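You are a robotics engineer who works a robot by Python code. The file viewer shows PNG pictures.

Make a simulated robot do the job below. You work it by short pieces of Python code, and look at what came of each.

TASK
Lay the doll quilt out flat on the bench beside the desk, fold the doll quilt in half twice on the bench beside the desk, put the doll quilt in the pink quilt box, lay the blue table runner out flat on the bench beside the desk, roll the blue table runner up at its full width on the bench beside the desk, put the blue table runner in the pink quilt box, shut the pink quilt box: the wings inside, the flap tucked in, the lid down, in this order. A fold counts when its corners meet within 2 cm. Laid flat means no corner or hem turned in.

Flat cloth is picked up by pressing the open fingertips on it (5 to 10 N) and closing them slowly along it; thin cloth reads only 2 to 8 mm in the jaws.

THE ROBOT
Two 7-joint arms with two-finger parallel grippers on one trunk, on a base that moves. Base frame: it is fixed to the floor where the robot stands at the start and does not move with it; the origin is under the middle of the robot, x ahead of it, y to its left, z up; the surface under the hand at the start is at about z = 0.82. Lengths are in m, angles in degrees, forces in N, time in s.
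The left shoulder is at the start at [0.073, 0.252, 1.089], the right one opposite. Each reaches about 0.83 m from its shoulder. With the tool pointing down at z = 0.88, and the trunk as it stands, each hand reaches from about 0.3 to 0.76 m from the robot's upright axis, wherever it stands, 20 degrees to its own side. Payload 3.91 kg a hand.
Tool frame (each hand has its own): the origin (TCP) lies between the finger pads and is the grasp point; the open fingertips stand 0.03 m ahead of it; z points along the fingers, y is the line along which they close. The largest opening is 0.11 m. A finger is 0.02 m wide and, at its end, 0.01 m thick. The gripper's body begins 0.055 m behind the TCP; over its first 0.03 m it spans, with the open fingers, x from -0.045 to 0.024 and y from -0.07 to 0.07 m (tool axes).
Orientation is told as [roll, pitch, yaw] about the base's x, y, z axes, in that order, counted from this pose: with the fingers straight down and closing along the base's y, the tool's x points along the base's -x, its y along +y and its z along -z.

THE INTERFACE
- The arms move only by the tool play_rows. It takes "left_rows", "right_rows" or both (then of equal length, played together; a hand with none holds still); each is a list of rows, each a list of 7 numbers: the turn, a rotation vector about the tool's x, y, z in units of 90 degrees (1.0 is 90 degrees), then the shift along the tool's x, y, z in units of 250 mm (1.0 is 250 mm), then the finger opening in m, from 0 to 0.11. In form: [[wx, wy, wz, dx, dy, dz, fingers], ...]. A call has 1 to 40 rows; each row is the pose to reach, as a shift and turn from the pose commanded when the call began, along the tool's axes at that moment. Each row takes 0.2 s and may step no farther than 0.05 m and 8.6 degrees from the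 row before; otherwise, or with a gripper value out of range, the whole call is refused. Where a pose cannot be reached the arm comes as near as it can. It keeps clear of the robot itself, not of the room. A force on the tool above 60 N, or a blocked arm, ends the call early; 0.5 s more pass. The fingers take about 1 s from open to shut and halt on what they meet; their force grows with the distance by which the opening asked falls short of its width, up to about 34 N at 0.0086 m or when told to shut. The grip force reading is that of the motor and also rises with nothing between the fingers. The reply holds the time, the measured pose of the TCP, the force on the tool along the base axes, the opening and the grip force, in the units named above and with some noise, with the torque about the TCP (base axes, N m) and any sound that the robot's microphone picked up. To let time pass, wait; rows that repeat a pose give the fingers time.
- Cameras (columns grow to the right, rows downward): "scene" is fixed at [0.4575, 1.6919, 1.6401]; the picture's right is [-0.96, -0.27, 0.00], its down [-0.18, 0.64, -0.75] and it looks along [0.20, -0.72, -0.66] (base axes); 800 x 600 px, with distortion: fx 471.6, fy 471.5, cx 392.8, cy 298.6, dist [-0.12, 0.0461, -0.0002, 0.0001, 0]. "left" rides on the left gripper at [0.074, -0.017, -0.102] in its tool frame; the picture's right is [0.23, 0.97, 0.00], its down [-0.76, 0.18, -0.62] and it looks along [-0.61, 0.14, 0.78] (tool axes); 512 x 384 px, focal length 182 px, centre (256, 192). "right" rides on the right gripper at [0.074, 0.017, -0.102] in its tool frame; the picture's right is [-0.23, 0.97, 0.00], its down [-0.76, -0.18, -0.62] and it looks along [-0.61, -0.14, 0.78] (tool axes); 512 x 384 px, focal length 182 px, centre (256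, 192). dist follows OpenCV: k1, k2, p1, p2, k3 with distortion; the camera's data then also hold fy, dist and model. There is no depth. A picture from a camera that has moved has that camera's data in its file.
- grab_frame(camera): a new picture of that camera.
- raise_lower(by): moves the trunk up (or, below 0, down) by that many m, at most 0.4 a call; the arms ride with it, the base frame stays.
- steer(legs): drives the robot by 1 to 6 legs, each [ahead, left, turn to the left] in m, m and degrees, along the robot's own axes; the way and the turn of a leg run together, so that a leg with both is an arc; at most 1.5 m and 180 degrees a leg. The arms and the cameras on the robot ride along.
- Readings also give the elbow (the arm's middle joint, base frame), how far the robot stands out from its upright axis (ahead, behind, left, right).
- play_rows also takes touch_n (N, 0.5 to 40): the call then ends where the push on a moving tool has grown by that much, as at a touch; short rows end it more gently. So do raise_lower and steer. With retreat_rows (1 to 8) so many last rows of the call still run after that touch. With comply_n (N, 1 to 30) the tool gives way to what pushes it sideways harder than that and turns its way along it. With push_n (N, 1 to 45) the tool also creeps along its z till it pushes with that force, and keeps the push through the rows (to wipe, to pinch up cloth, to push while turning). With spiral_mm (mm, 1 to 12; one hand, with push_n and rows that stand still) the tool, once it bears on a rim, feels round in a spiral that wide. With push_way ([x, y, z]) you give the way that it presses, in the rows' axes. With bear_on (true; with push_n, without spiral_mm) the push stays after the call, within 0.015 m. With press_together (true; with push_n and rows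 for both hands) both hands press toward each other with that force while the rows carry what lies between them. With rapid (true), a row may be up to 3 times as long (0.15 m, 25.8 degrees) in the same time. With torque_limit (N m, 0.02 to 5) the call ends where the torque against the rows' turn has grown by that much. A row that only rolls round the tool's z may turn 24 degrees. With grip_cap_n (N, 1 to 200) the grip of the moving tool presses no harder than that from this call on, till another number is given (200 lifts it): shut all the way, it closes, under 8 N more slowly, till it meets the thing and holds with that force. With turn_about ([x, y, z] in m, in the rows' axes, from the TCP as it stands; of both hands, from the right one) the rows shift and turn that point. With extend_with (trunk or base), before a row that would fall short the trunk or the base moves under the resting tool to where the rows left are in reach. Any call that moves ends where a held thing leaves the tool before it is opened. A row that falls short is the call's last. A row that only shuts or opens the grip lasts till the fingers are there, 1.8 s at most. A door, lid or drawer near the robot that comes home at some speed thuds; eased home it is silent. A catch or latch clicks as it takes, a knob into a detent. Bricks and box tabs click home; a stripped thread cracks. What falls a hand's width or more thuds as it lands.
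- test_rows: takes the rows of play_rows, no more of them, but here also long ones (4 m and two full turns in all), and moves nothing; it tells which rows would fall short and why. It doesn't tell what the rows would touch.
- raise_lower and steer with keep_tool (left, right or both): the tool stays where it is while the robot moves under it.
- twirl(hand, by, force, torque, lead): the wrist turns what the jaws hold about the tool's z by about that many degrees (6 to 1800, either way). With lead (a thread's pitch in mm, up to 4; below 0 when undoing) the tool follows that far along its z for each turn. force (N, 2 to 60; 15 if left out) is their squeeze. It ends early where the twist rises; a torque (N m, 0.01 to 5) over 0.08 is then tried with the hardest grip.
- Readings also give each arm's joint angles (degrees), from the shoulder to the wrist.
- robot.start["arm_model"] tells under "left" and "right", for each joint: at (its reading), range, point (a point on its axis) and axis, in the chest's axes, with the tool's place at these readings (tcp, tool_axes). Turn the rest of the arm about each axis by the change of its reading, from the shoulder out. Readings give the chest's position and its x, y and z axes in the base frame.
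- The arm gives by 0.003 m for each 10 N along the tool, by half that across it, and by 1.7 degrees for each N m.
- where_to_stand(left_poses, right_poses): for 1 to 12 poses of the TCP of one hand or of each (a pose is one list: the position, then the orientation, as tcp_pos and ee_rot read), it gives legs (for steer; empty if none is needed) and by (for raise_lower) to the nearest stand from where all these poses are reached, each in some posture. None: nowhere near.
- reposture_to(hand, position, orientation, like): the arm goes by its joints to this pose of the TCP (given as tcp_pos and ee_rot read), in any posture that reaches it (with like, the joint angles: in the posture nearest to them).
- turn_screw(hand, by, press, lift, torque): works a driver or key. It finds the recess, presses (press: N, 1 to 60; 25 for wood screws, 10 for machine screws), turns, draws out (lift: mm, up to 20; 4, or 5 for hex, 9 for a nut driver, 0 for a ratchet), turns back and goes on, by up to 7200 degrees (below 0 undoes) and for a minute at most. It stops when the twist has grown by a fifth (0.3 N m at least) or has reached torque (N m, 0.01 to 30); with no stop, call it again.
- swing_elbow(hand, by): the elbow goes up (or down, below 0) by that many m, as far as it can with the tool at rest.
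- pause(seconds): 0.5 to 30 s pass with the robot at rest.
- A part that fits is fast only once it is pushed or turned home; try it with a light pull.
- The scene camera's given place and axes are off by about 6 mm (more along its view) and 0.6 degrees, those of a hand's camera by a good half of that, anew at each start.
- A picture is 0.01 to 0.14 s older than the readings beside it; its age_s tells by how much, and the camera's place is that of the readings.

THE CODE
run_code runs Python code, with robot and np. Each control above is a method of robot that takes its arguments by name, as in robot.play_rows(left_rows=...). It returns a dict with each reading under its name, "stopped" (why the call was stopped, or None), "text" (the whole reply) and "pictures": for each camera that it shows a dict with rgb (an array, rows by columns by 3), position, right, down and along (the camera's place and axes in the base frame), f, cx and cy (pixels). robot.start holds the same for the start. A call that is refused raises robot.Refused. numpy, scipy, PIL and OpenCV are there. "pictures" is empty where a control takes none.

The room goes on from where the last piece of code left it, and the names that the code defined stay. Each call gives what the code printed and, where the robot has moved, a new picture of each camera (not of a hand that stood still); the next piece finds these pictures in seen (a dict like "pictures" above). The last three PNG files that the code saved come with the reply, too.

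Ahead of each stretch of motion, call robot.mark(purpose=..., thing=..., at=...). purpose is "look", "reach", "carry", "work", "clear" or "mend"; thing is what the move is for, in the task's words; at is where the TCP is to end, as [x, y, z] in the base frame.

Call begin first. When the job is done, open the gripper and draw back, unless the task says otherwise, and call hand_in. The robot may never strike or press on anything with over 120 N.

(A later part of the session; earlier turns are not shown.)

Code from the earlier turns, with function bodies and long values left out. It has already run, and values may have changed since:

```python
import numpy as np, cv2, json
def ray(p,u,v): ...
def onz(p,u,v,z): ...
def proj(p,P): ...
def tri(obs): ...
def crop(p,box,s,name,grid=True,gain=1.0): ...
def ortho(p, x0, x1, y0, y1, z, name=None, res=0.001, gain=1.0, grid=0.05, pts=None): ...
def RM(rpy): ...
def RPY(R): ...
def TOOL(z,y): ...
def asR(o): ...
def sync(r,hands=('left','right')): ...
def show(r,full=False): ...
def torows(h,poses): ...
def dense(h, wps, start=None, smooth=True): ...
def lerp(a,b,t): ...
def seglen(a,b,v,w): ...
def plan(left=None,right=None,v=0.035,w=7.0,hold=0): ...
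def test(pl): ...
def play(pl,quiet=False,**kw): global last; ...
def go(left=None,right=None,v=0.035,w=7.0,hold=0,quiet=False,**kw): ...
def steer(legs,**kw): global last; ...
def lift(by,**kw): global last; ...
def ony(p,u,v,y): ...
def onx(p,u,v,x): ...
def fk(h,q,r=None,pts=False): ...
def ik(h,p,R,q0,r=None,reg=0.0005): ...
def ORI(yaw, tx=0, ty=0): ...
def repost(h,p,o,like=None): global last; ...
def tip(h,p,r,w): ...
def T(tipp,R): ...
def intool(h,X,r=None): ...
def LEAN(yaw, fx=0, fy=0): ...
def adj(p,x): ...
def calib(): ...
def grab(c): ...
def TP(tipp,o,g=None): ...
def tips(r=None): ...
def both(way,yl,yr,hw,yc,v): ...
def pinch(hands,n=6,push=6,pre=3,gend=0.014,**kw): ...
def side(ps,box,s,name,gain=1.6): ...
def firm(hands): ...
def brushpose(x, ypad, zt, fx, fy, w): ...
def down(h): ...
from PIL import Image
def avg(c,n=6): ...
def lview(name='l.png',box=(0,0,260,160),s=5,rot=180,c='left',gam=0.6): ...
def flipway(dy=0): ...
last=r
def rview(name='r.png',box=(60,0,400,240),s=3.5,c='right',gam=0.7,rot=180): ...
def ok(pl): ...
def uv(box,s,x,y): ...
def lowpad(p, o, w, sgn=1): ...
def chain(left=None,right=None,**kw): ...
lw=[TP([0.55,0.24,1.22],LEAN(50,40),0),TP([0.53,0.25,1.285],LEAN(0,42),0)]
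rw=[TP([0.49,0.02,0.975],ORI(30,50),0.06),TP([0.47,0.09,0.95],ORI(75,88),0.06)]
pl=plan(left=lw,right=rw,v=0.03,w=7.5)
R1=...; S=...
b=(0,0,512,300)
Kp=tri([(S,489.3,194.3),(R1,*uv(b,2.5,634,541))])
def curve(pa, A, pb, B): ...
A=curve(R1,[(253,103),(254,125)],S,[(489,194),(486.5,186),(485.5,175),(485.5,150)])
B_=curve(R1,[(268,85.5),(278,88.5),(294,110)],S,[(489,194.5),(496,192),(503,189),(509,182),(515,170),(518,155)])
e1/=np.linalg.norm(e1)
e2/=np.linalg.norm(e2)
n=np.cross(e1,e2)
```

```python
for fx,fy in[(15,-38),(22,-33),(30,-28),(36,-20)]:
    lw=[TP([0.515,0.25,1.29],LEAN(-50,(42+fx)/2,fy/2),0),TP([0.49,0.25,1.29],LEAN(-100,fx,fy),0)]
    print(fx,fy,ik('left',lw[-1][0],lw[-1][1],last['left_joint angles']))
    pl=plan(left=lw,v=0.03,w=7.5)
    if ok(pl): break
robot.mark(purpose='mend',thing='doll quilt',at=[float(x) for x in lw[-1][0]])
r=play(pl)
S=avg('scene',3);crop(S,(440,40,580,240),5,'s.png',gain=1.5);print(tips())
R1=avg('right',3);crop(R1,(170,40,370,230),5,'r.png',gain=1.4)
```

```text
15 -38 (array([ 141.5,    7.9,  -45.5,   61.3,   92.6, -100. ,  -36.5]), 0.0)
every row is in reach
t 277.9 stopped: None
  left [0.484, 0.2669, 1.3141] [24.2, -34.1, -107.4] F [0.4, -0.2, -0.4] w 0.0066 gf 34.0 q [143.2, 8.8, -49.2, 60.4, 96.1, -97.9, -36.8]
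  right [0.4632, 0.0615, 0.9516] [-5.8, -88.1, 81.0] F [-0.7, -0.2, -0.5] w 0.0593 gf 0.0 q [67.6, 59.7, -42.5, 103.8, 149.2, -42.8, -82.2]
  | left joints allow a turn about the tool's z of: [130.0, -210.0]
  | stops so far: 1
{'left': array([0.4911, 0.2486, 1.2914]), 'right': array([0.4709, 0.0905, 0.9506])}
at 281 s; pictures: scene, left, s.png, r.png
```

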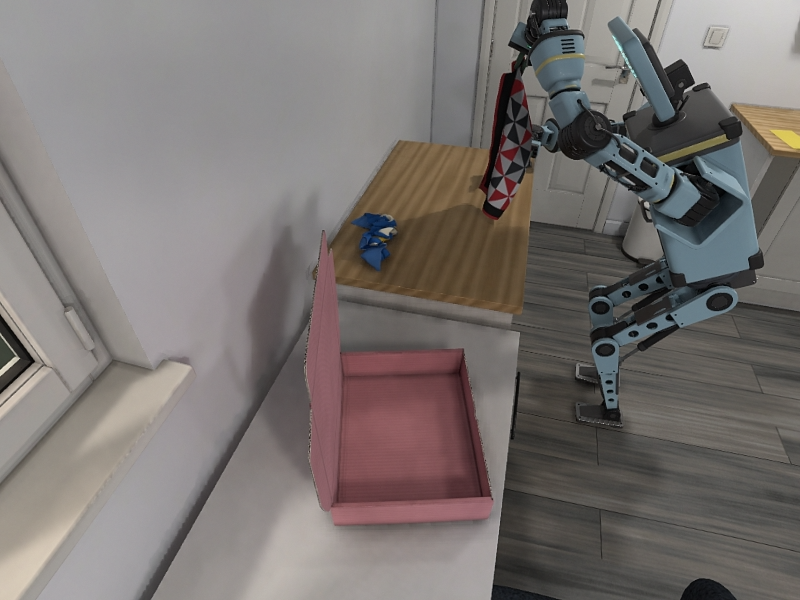

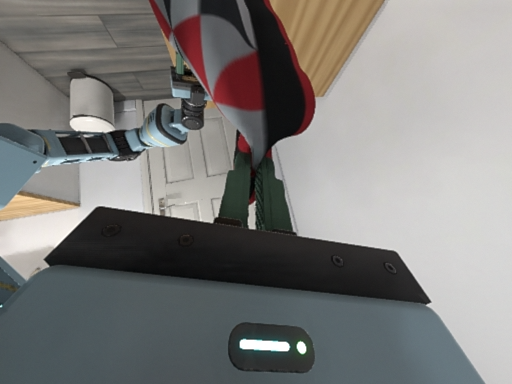

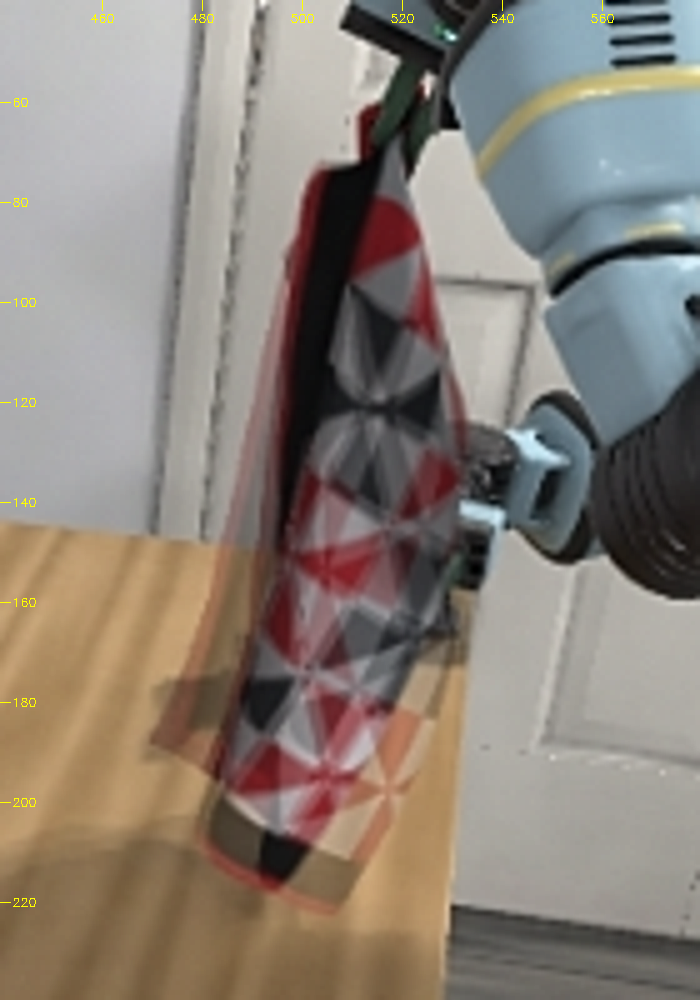

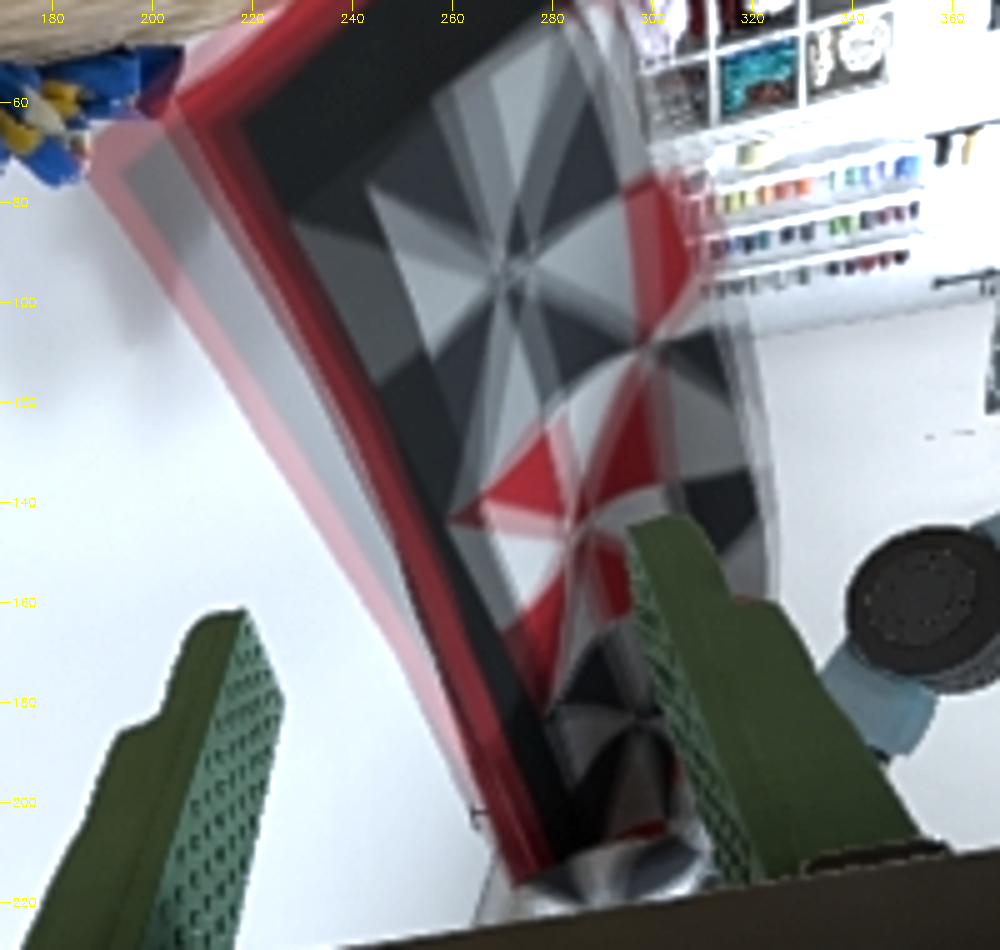

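```python
r=robot.pause(seconds=4);last=r
S=grab('scene');R1=grab('right');S2=grab('scene');R2=grab('right')
print(np.abs(S['rgb'][150:230,460:530].astype(int)-S2['rgb'][150:230,460:530]).mean(),r['time_s'])
crop(S2,(450,140,550,240),9,'s.png',gain=1.5)
im=Image.fromarray(R2['rgb']).crop((130,0,400,240)).resize((1080,960),Image.LANCZOS).rotate(180);im.save('r.png');show(r)
```

```text
0.7906547619047619 288.6
t 288.6 stopped: None
  left [0.4842, 0.2669, 1.3132] [24.6, -33.9, -107.7] F [-0.2, -0.2, -0.3] w 0.0066 gf 34.3 q [143.1, 9.0, -49.2, 60.8, 95.9, -97.7, -37.0]
  right [0.4632, 0.0616, 0.9516] [-5.8, -88.1, 81.0] F [-0.3, -0.3, 0.0] w 0.0593 gf 0.0 q [67.6, 59.7, -42.5, 103.8, 149.2, -42.8, -82.2]
  | stops so far: 1
at 289 s; pictures: scene, s.png, r.png
```

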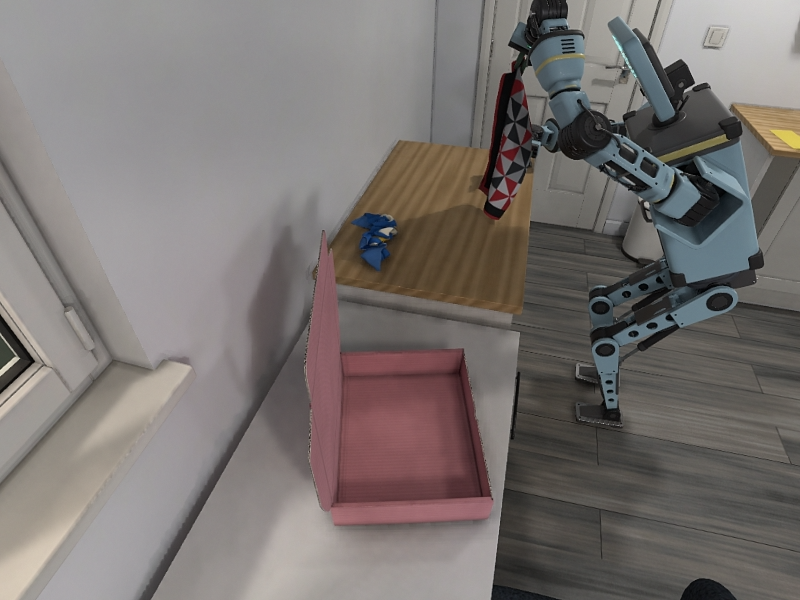

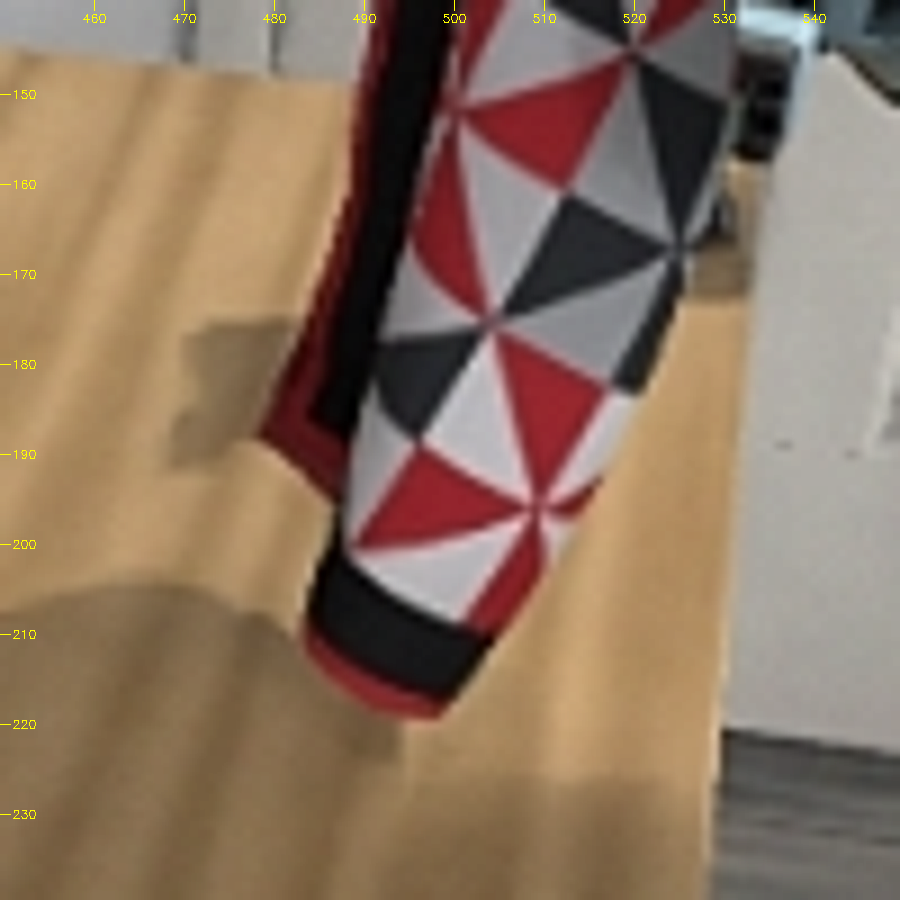

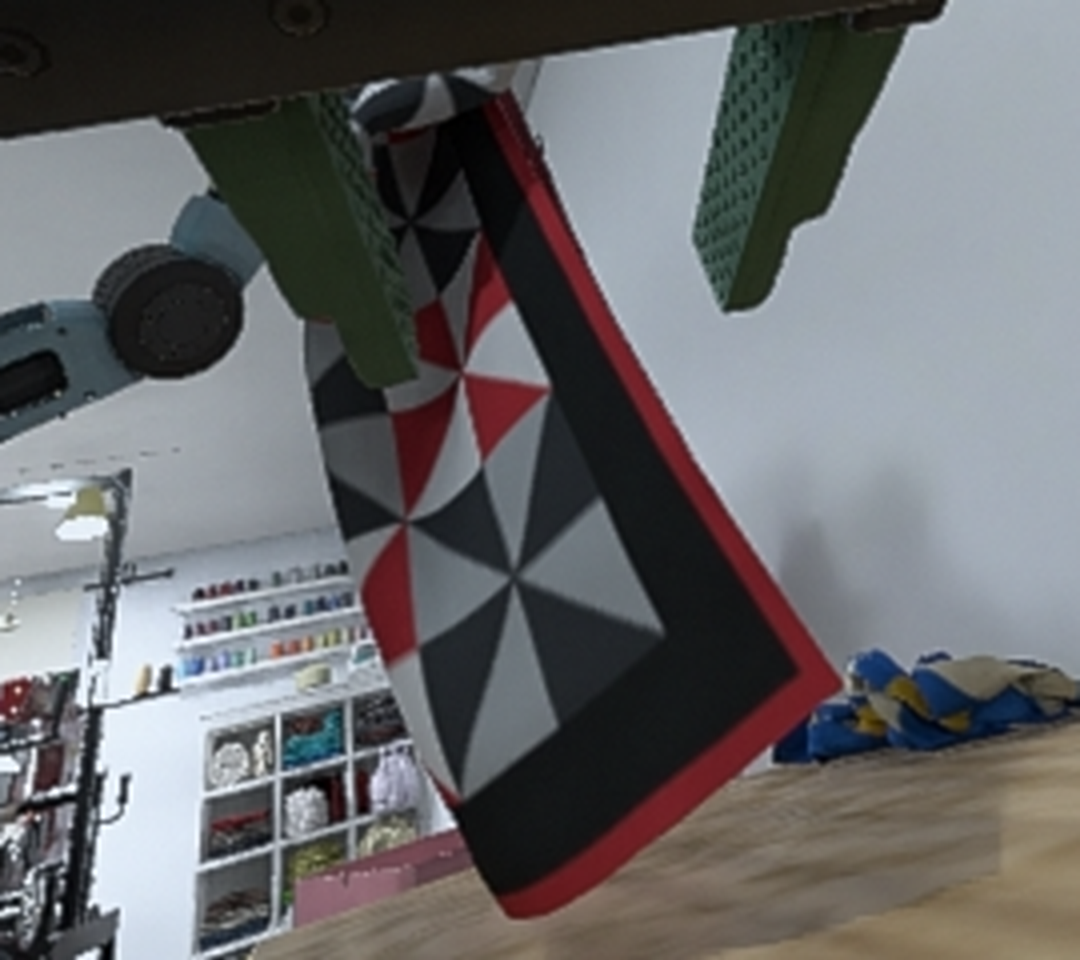

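```python
b=(130,0,400,240)
Bp=tri([(S2,478.5,188),(R2,*uv(b,4,843,686))]);print('B',Bp)
print('bottom',tri([(S2,497,219),(R2,*uv(b,4,520,918))]))
lw=[TP([0.53,0.25,1.30],LEAN(-30,36,-15),0),TP([0.56,0.25,1.32],LEAN(40,45,0),0),TP([0.58,0.25,1.335],LEAN(105,50,0),0)]
rw=[TP([0.45,0.06,0.95],ORI(58,88),0.055),TP([0.42,0.07,0.95],ORI(42,88),0.05),TP([0.41,0.10,0.945],ORI(28,88),0.05)]
q=last['left_joint angles']
for w_ in lw:
    q,e=ik('left',w_[0],w_[1],q);print(q,e)
pl=plan(left=lw,right=rw,v=0.03,w=7.0);print(len(pl['left']));ok(pl)
```

```text
B (array([0.5701, 0.1994, 0.8734]), [0.0012, 0.0012])
bottom (array([0.4877, 0.3189, 0.8333]), [0.0026, 0.0026])
[ 151.1    2.5  -59.6   57.6   76.3 -100.3   26.2] 0.0
[ 155.3   -6.9  -63.    44.3   61.9 -101.2   85.8] 0.0
[153.9  -9.  -57.8  41.   52.4 -98.1 147.3] 0.0
30
left hand would fall short: row 29, 30 (row 29: the arm is stretched; short by 0.003 m and 193.0 degrees; another posture of the arm reaches the last pose; with extend_with the robot looks for a place from which the rows are in reach)
right hand would fall short: row 28, 29, 30 (row 28: joint 4 at its end (1 is at the shoulder); short by 0.005 m and 2.0 degrees; the last pose is in reach with the
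at 289 s; pictures: scene
```

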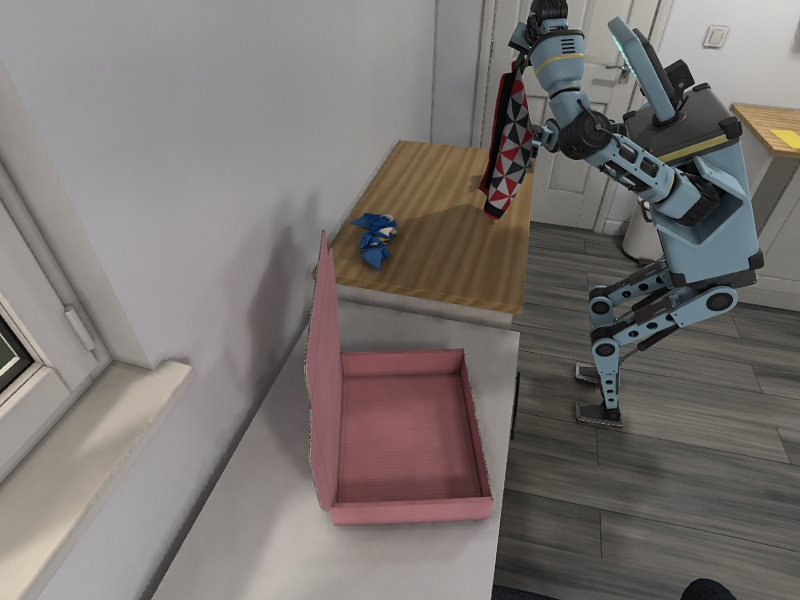

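```python
lw=[TP([0.52,0.26,1.30],LEAN(-30,36,-15),0),TP([0.545,0.28,1.32],LEAN(40,45,0),0),TP([0.56,0.29,1.335],LEAN(108,50,0),0)]
rw=[TP([0.46,0.08,0.95],ORI(66,88),0.055),TP([0.445,0.08,0.95],ORI(57,88),0.05),TP([0.43,0.09,0.945],ORI(50,88),0.05)]
pl=plan(left=lw,right=rw,v=0.03,w=7.0)
if ok(pl):
    robot.mark(purpose='mend',thing='doll quilt',at=[float(x) for x in lw[-1][0]])
    r=play(pl)
    r=robot.pause(seconds=5);last=r
    S2=grab('scene');R2=grab('right');L2=grab('left')
    crop(S2,(430,30,570,230),5,'s.png',gain=1.5)
    im=Image.fromarray(R2['rgb']).crop((130,0,400,240)).resize((1080,960),Image.LANCZOS).rotate(180);im.save('r.png');show(r)
```

```text
left hand would fall short: row 29, 30 (row 29: the arm is stretched; short by 0.002 m and 174.0 degrees; another posture of the arm reaches the last pose; with extend_with the robot looks for a place from which the rows are in reach)
at 289 s; pictures: scene
```

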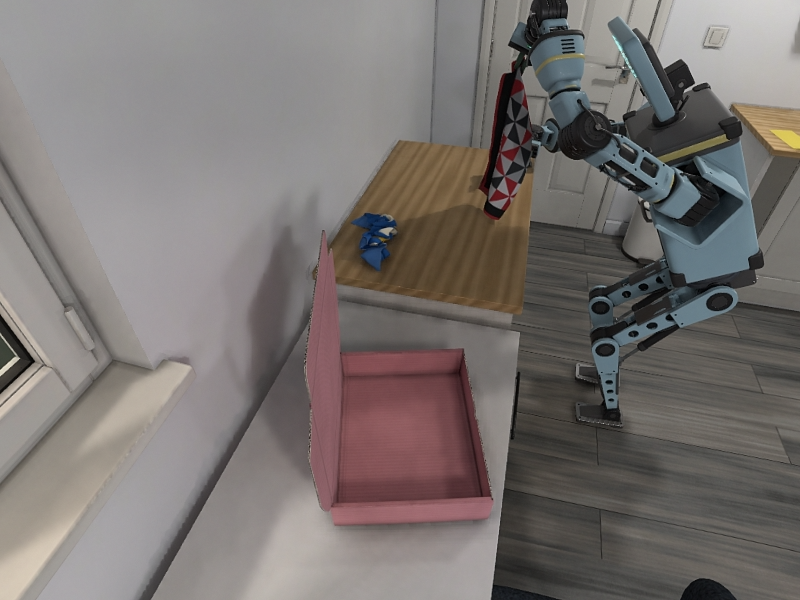

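```python
_torows0=torows
def torows(h,poses):
    rows=_torows0(h,poses);prev=np.zeros(3)
    for r_ in rows:
        v=np.array(r_[:3]);n=np.linalg.norm(v)
        if n>1e-6:
            alt_=v-4*v/n
            if np.linalg.norm(alt_-prev)<np.linalg.norm(v-prev): v=alt_
        r_[:3]=[float(x) for x in v];prev=v
    return rows
if ok(pl):
    robot.mark(purpose='mend',thing='doll quilt',at=[float(x) for x in lw[-1][0]])
    r=play(pl)
    r=robot.pause(seconds=5);last=r
    S2=grab('scene');R2=grab('right');L2=grab('left')
    crop(S2,(430,30,570,230),5,'s.png',gain=1.5)
    im=Image.fromarray(R2['rgb']).crop((130,0,400,240)).resize((1080,960),Image.LANCZOS).rotate(180);im.save('r.png');show(r)
```

```text
every row is in reach
t 295.0 stopped: None
  left [0.5385, 0.2898, 1.356] [-48.5, 13.7, 101.7] F [-0.7, 0.4, 0.1] w 0.0056 gf 34.3 q [152.9, 0.5, -59.6, 55.8, 57.4, -102.6, 154.6]
  right [0.4104, 0.0672, 0.9465] [-0.2, -88.1, 50.0] F [-0.6, -0.3, 0.1] w 0.0506 gf 0.1 q [50.3, 72.2, -38.8, 131.4, 136.4, 0.8, -71.2]
  | left joints allow a turn about the tool's z of: [330.0, -20.0]
  | right joints allow a turn about the tool's z of: [270.0, -360.0]
  | stops so far: 1
t 300.3 stopped: None
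  left [0.5384, 0.29, 1.356] [-48.7, 13.9, 101.9] F [0.2, 0.8, -1.3] w 0.0056 gf 34.1 q [153.0, 0.4, -59.7, 55.6, 57.2, -102.6, 154.8]
  right [0.4103, 0.0673, 0.9466] [0.3, -88.0, 49.9] F [0.0, -0.8, -0.1] w 0.0506 gf 0.0 q [50.4, 72.2, -38.8, 131.4, 136.4, 0.7, -71.2]
  | stops so far: 1
at 300 s; pictures: scene, right, left, s.png, r.png
```

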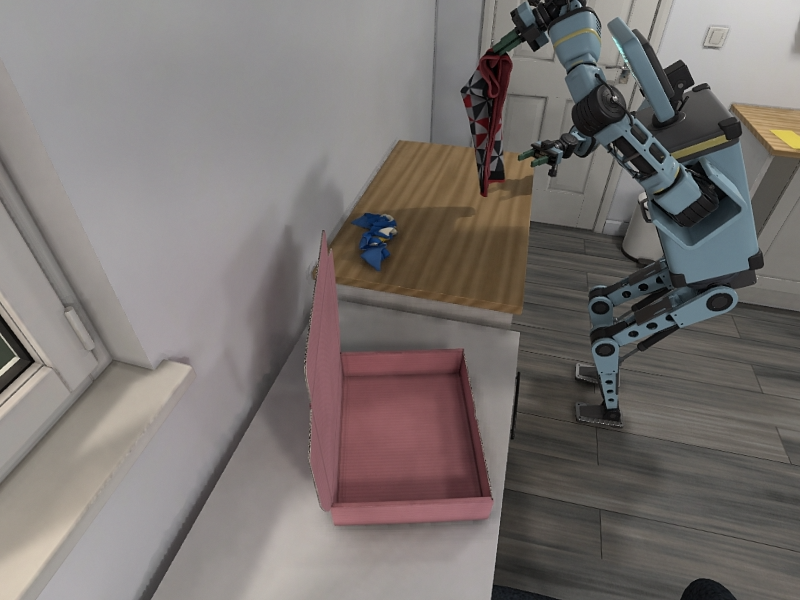

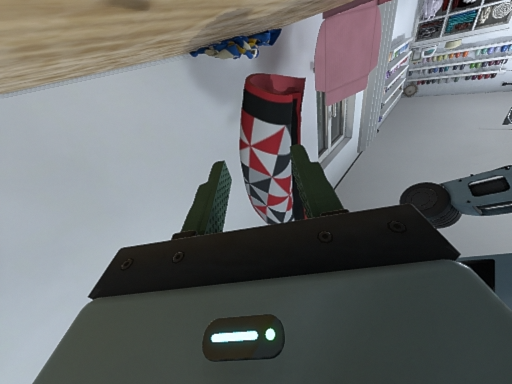

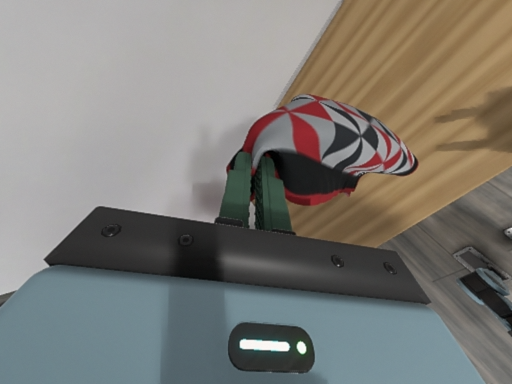

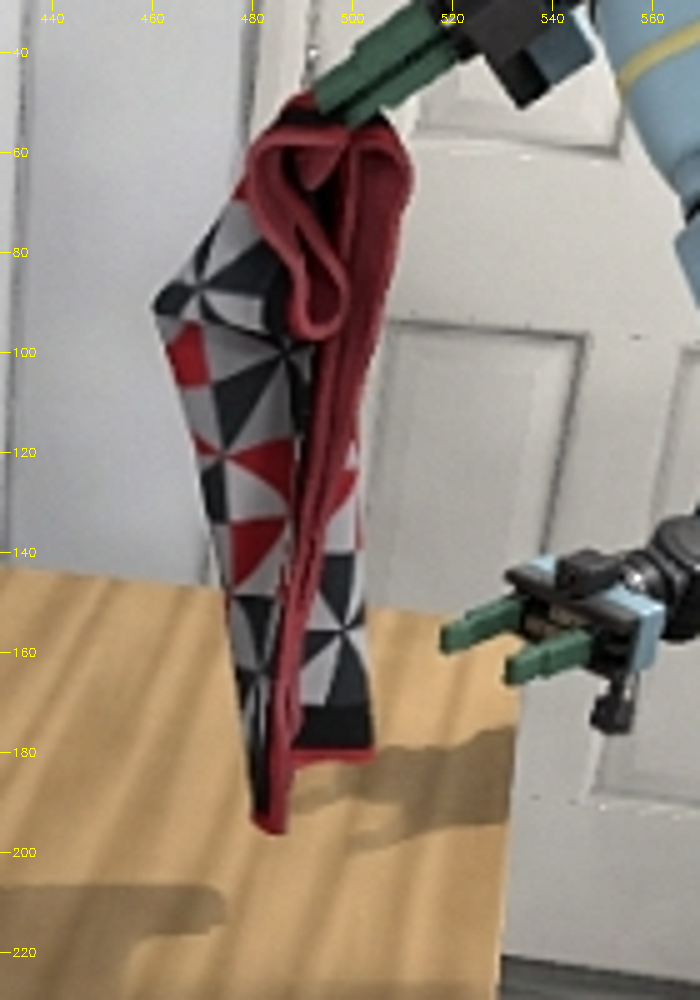

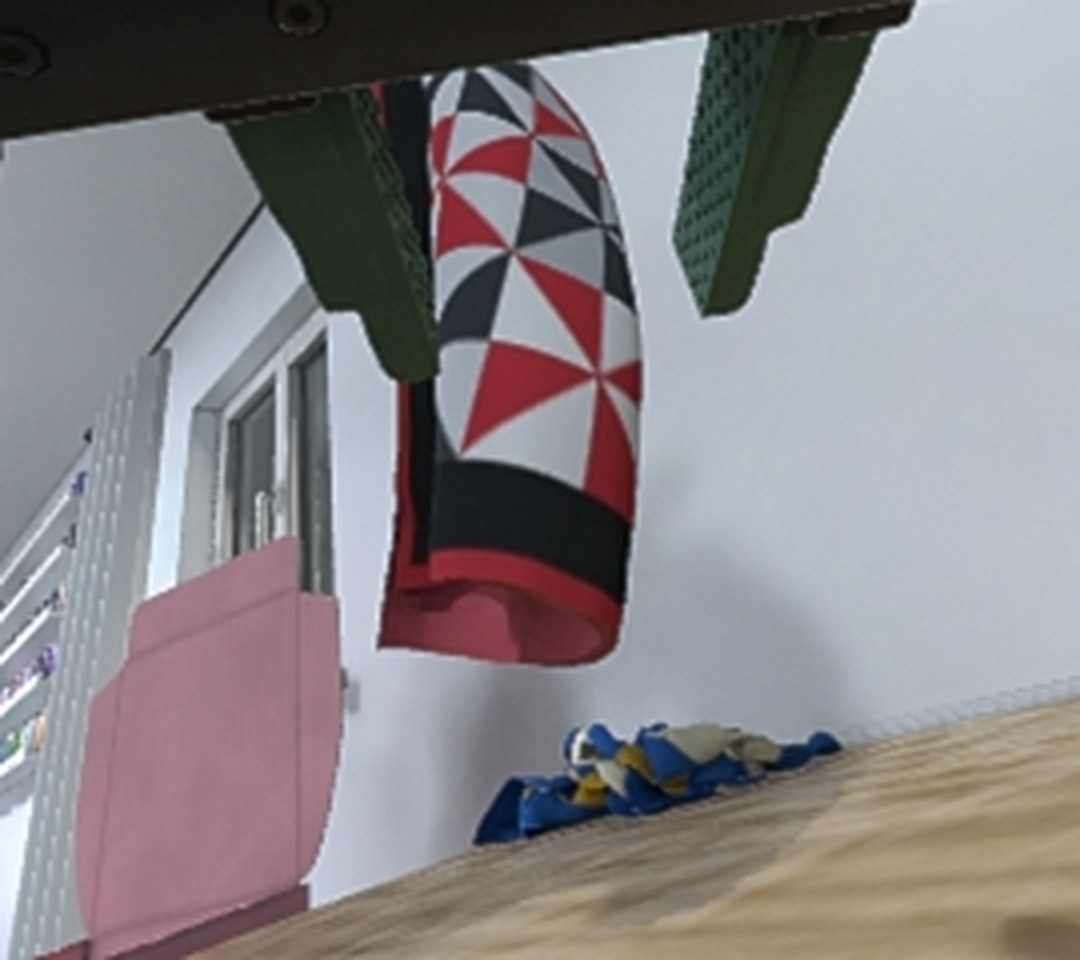

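```python
robot.mark(purpose='mend',thing='doll quilt',at=[0.62,0.34,1.05])
r=steer([[-0.09,0,0]])
lw=[TP([0.40,0.31,1.32],LEAN(55,46),0),TP([0.345,0.33,1.29],LEAN(0,42),0),TP([0.35,0.33,1.19],LEAN(0,42),0)]
pl=plan(left=lw,v=0.03,w=7.0)
if ok(pl):
    r=play(pl)
    S2=grab('scene');R2=grab('right');L2=grab('left')
    crop(S2,(470,60,640,300),4,'s.png',gain=1.5)
```

```text
t 302.1 stopped: None
  left [0.4489, 0.2898, 1.356] [-48.6, 13.8, 101.7] F [0.8, -0.1, -0.7] w 0.0056 gf 34.1 q [152.9, 0.5, -59.6, 55.8, 57.3, -102.7, 154.7]
  right [0.3221, 0.066, 0.9457] [0.5, -88.0, 49.4] F [1.4, 0.2, -0.2] w 0.0506 gf 0.0 q [50.4, 72.2, -38.8, 131.4, 136.4, 0.8, -71.2]
  | stops so far: 1
[-0.1501, 0.2603, -0.0] [0.634, 0.307, 0.319, 0.639]
left hand would fall short: row 10, 11, 12, 13, 14, 15, 16, 17, 18, 19, 20 (row 10: the arm would meet the robot's body; short by 0.004 m and 3.0 degrees; another posture of the arm reaches the last pose; with extend_with the robot looks for a place from which the rows are in reach)
at 303 s; pictures: scene, right, left
```

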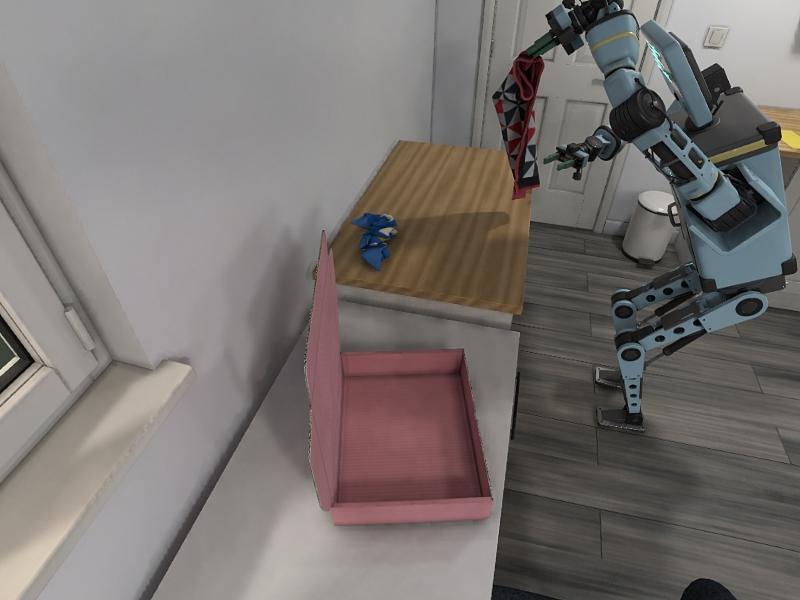

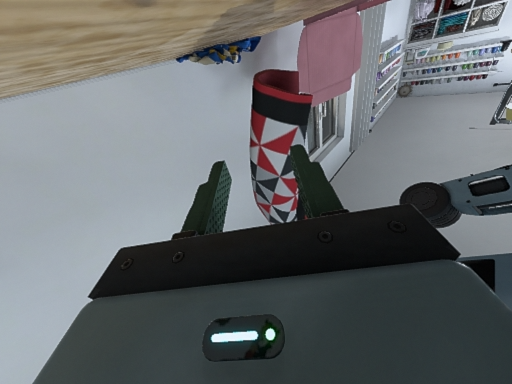

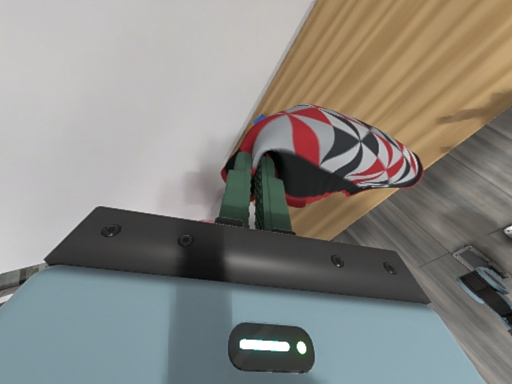

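```python
for x,y,f in[(0.37,0.36,36),(0.385,0.37,34),(0.40,0.38,32)]:
    lw=[TP([0.43,0.33,1.32],LEAN(55,43),0),TP([x,y,1.285],LEAN(0,f),0),TP([x,y,1.19],LEAN(0,f-4),0)]
    pl=plan(left=lw,v=0.03,w=7.0)
    if ok(pl):
        r=play(pl)
        S2=grab('scene');R2=grab('right');L2=grab('left')
        crop(S2,(470,60,640,300),4,'s.png',gain=1.5);print(tips());break
```

```text
every row is in reach
t 311.6 stopped: None
  left [0.3528, 0.3616, 1.2141] [0.1, -31.6, -0.2] F [0.6, -0.1, -1.9] w 0.0049 gf 33.7 q [149.4, 25.0, -72.9, 97.0, 89.0, -106.0, 71.3]
  right [0.3216, 0.0659, 0.9458] [0.4, -88.2, 49.5] F [-0.5, -0.3, -0.3] w 0.0506 gf 0.0 q [49.9, 71.9, -38.5, 131.2, 136.3, 0.6, -71.3]
  | left joints allow a turn about the tool's z of: [240.0, -100.0]
  | stops so far: 1
{'left': array([0.3685, 0.3616, 1.1885]), 'right': array([0.3409, 0.0888, 0.9449])}
at 313 s; pictures: scene, left, s.png
```

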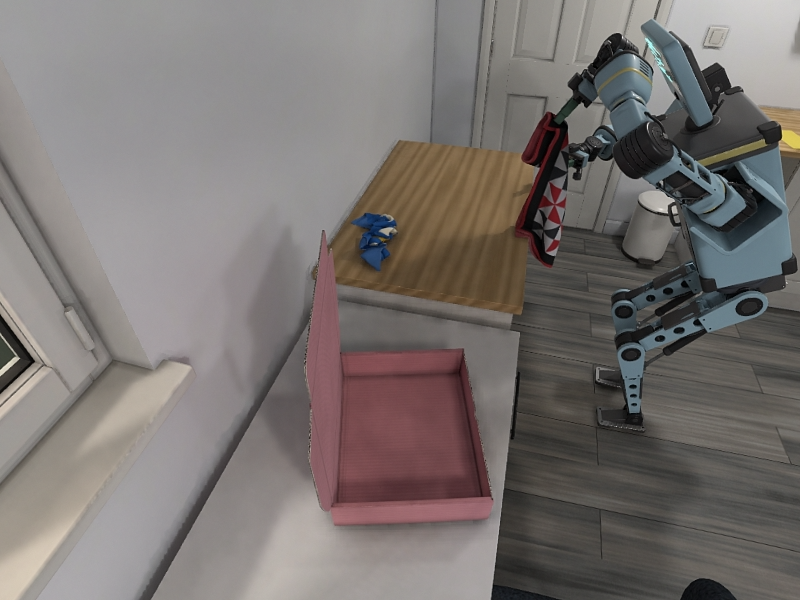

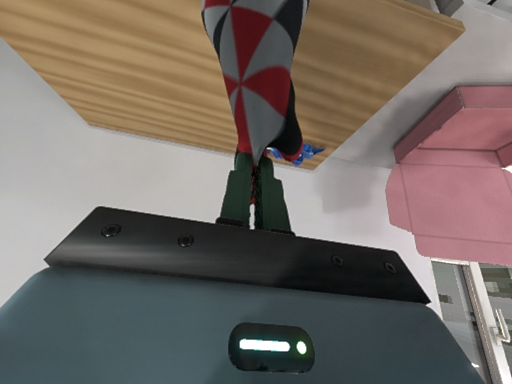

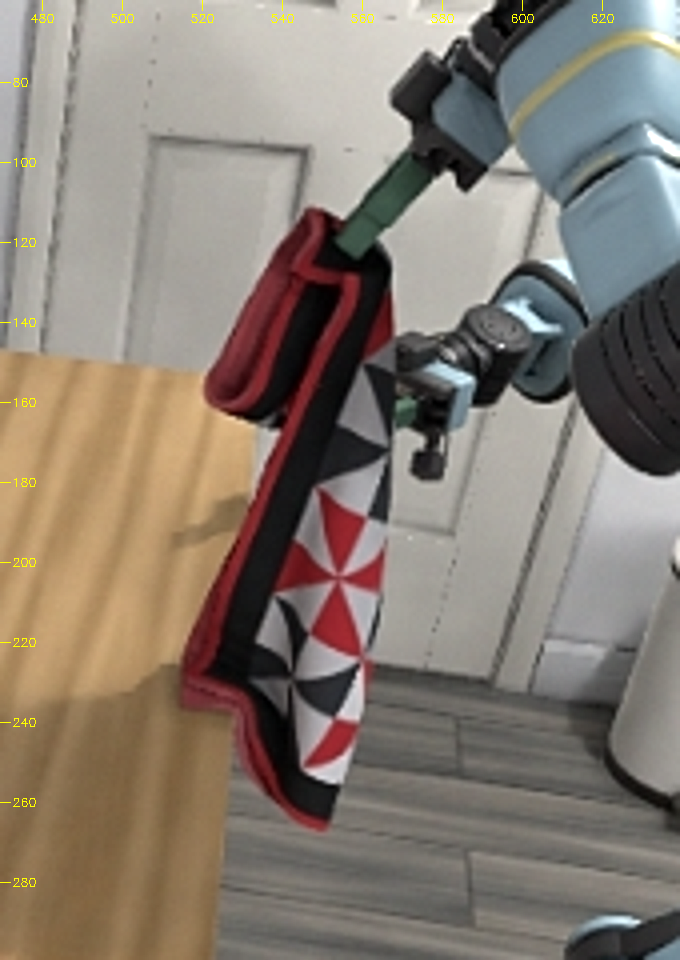

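```python
lw=[TP([0.325,0.375,1.165],LEAN(0,24),0),TP([0.32,0.38,1.10],LEAN(0,22),0),TP([0.43,0.385,1.05],LEAN(0,30),0),TP([0.58,0.39,1.01],LEAN(0,40),0)]
pl=plan(left=lw,v=[0.025,0.025,0.025,0.025],w=7.0)
if ok(pl):
    robot.mark(purpose='mend',thing='doll quilt',at=[float(x) for x in lw[-1][0]])
    r=play(pl)
    S2=grab('scene');R2=grab('right');L2=grab('left')
    crop(S2,(440,130,600,300),6,'s.png',gain=1.5);print(tips())
```

```text
every row is in reach
t 318.3 stopped: None
  left [0.5604, 0.3897, 1.0308] [-0.2, -39.8, 0.1] F [-0.1, -0.1, -0.5] w 0.005 gf 33.8 q [130.7, 23.2, -88.1, 76.4, 64.8, -74.0, 56.4]
  right [0.3208, 0.0669, 0.946] [-0.7, -88.1, 50.8] F [0.2, -0.4, -0.3] w 0.0506 gf 0.1 q [51.1, 72.5, -39.2, 131.6, 136.7, 1.0, -71.0]
  | left joints allow a turn about the tool's z of: [230.0, -170.0]
  | stops so far: 1
{'left': array([0.5796, 0.3896, 1.0078]), 'right': array([0.34  , 0.0899, 0.945 ])}
at 320 s; pictures: scene, left, s.png
```

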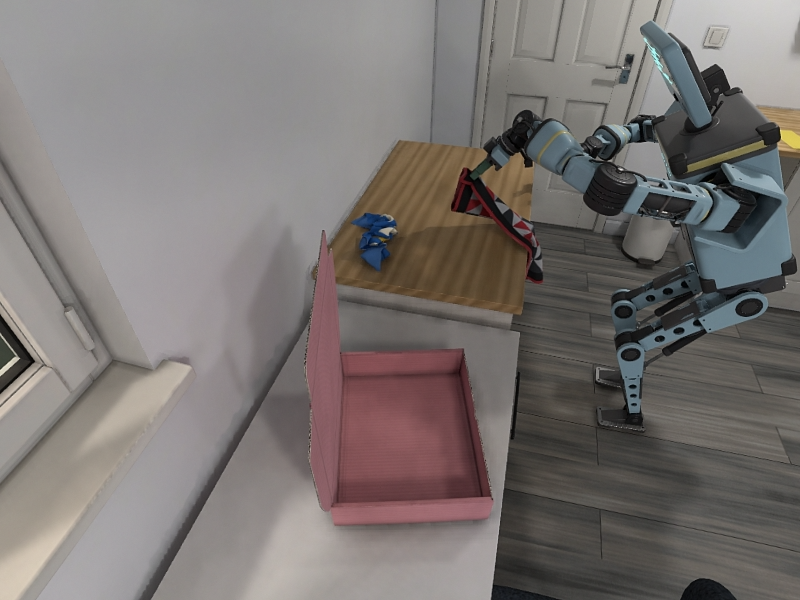

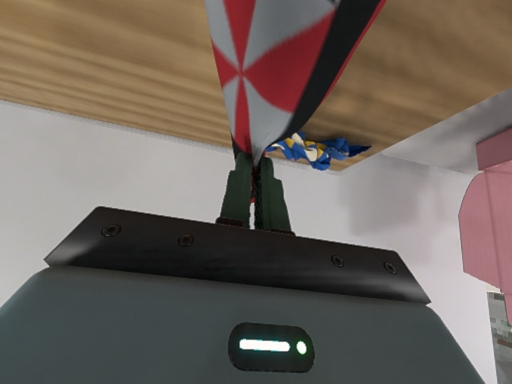

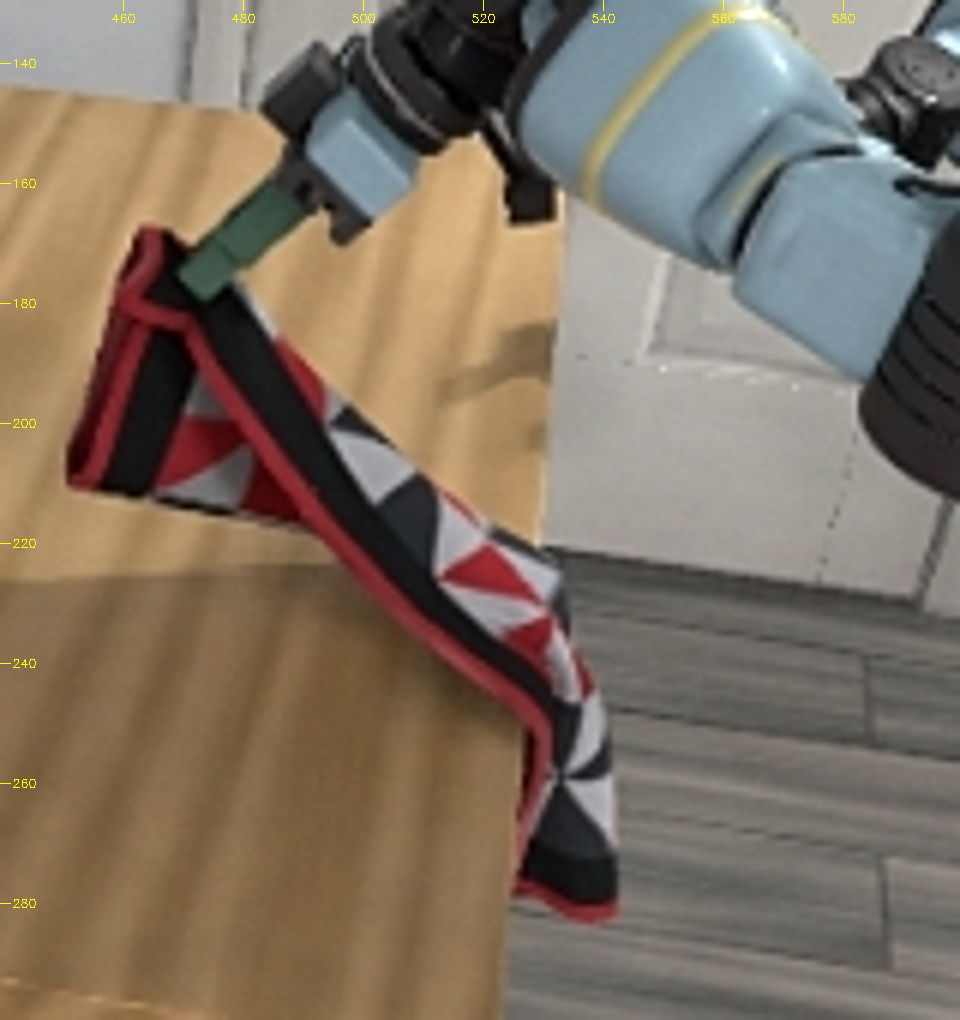

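```python
lw=[TP([0.665,0.40,0.93],LEAN(0,45),0)]
pl=plan(left=lw,v=0.022,w=7.0)
if ok(pl):
    robot.mark(purpose='mend',thing='doll quilt',at=[0.73,0.40,0.95])
    r=play(pl)
    r=steer([[0.07,0,0]])
    S2=grab('scene');R2=grab('right');L2=grab('left')
    crop(S2,(400,150,580,300),6,'s.png',gain=1.5);print(tips())
```

```text
every row is in reach
t 322.6 stopped: None
  left [0.6416, 0.4004, 0.9507] [-0.2, -45.1, 0.2] F [-0.1, 0.4, -0.6] w 0.005 gf 34.0 q [120.9, 14.9, -90.0, 54.2, 57.6, -56.8, 49.4]
  right [0.3209, 0.067, 0.9459] [0.4, -88.1, 49.7] F [0.3, 0.2, -0.3] w 0.0506 gf 0.0 q [49.3, 71.7, -38.2, 131.1, 136.1, 0.4, -71.4]
  | left joints allow a turn about the tool's z of: [220.0, -170.0]
  | stops so far: 1
t 324.5 stopped: None
  left [0.7125, 0.402, 0.9502] [-0.2, -45.1, 0.2] F [-0.1, -0.3, -1.0] w 0.005 gf 33.7 q [120.9, 14.9, -90.0, 54.1, 57.7, -56.7, 49.3]
  right [0.3909, 0.0663, 0.9468] [-0.5, -88.1, 50.5] F [-0.3, -0.1, 0.9] w 0.0506 gf 0.0 q [49.4, 71.7, -38.2, 131.1, 136.1, 0.4, -71.4]
  | stops so far: 1
[-0.0784, 0.2668, 0.0] [0.822, 0.307, 0.376, 0.638]
{'left': array([0.7338, 0.402 , 0.929 ]), 'right': array([0.4102, 0.0893, 0.9458])}
at 325 s; pictures: scene, right, left, s.png
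```

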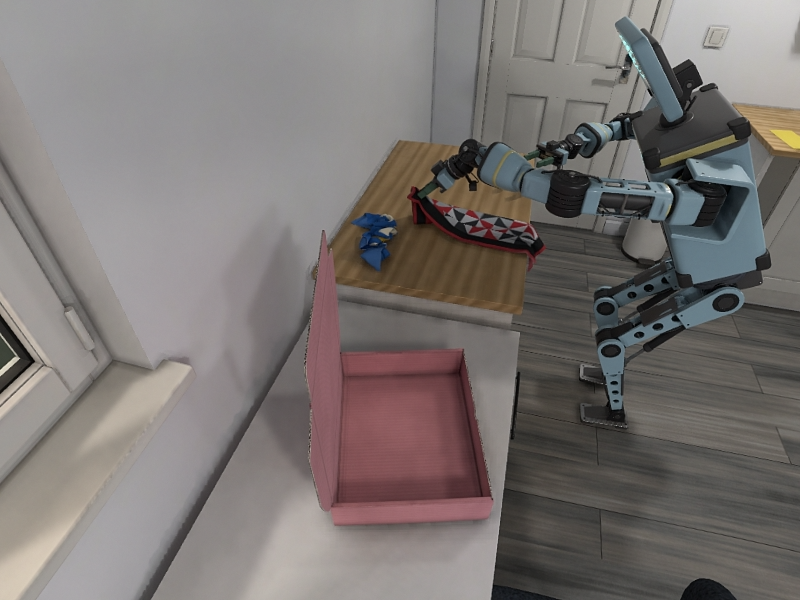

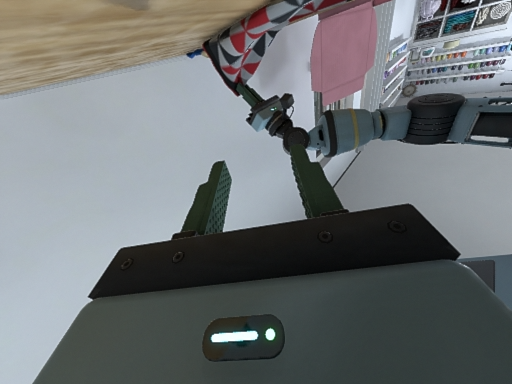

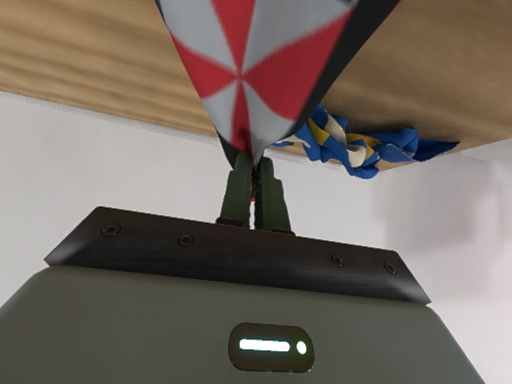

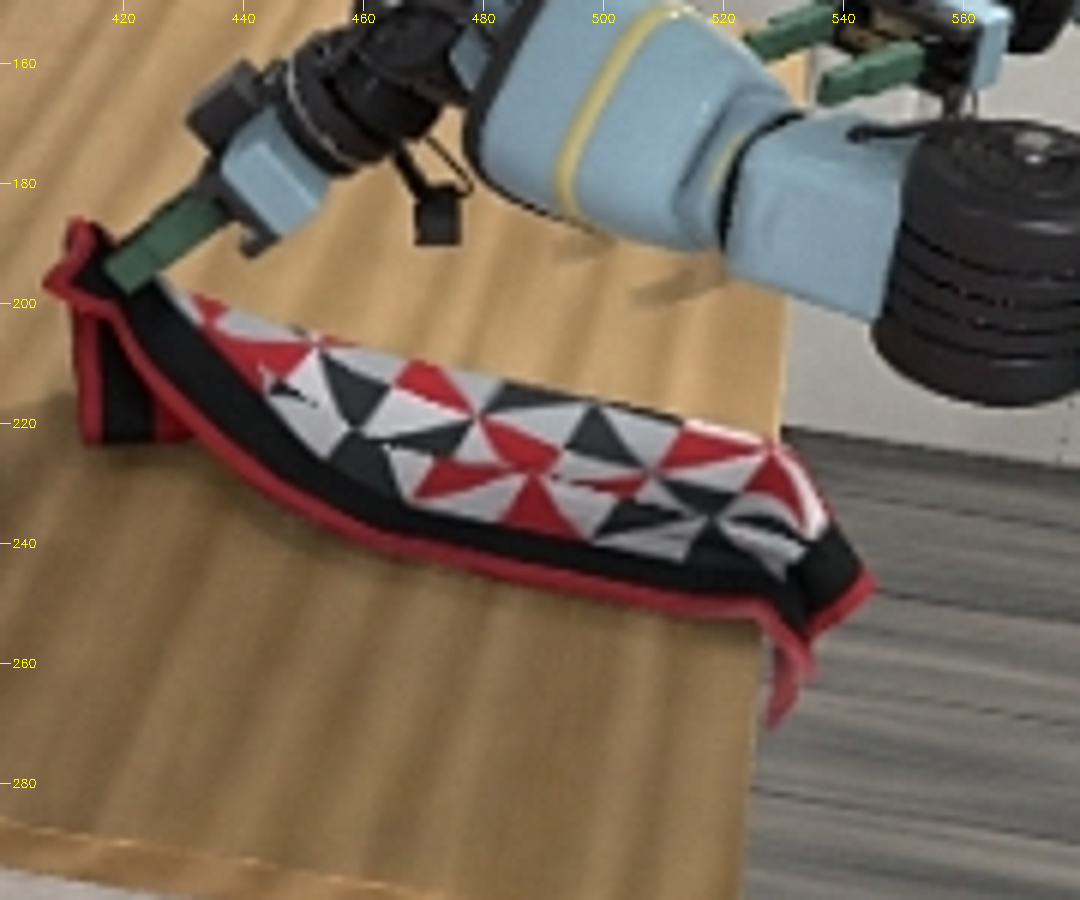

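```python
S2=avg('scene',6)
crop(S2,(500,215,560,285),14,'s.png',gain=1.7)
for q in[(528,271),(535,262),(533.5,257),(545,247),(526,251)]:
    print(q,[np.round(onx(S2,*q,x),3) for x in(0.385,0.37,0.355,0.34)])
print(onz(S2,500,249.5,0.825),onz(S2,520,252,0.825),onz(S2,470,243,0.825))
```

```text
(528, 271) [array([0.385, 0.69 , 0.918]), array([0.37 , 0.492, 0.773]), array([0.355, 0.293, 0.628]), array([0.34 , 0.094, 0.483])]
(535, 262) [array([0.385, 0.826, 1.043]), array([0.37 , 0.655, 0.924]), array([0.355, 0.483, 0.804]), array([0.34 , 0.312, 0.684])]
(533.5, 257) [array([0.385, 0.76 , 1.01 ]), array([0.37 , 0.575, 0.883]), array([0.355, 0.39 , 0.757]), array([0.34 , 0.205, 0.63 ])]
(545, 247) [array([0.385, 0.954, 1.168]), array([0.37 , 0.808, 1.073]), array([0.355, 0.662, 0.978]), array([0.34 , 0.516, 0.883])]
(526, 251) [array([0.385, 0.437, 0.807]), array([0.37 , 0.187, 0.64 ]), array([ 0.355, -0.062,  0.472]), array([ 0.34 , -0.312,  0.305])]
[0.4638 0.4776 0.825 ] [0.404  0.4743 0.825 ] [0.5567 0.4674 0.825 ]
at 325 s; pictures: s.png
```

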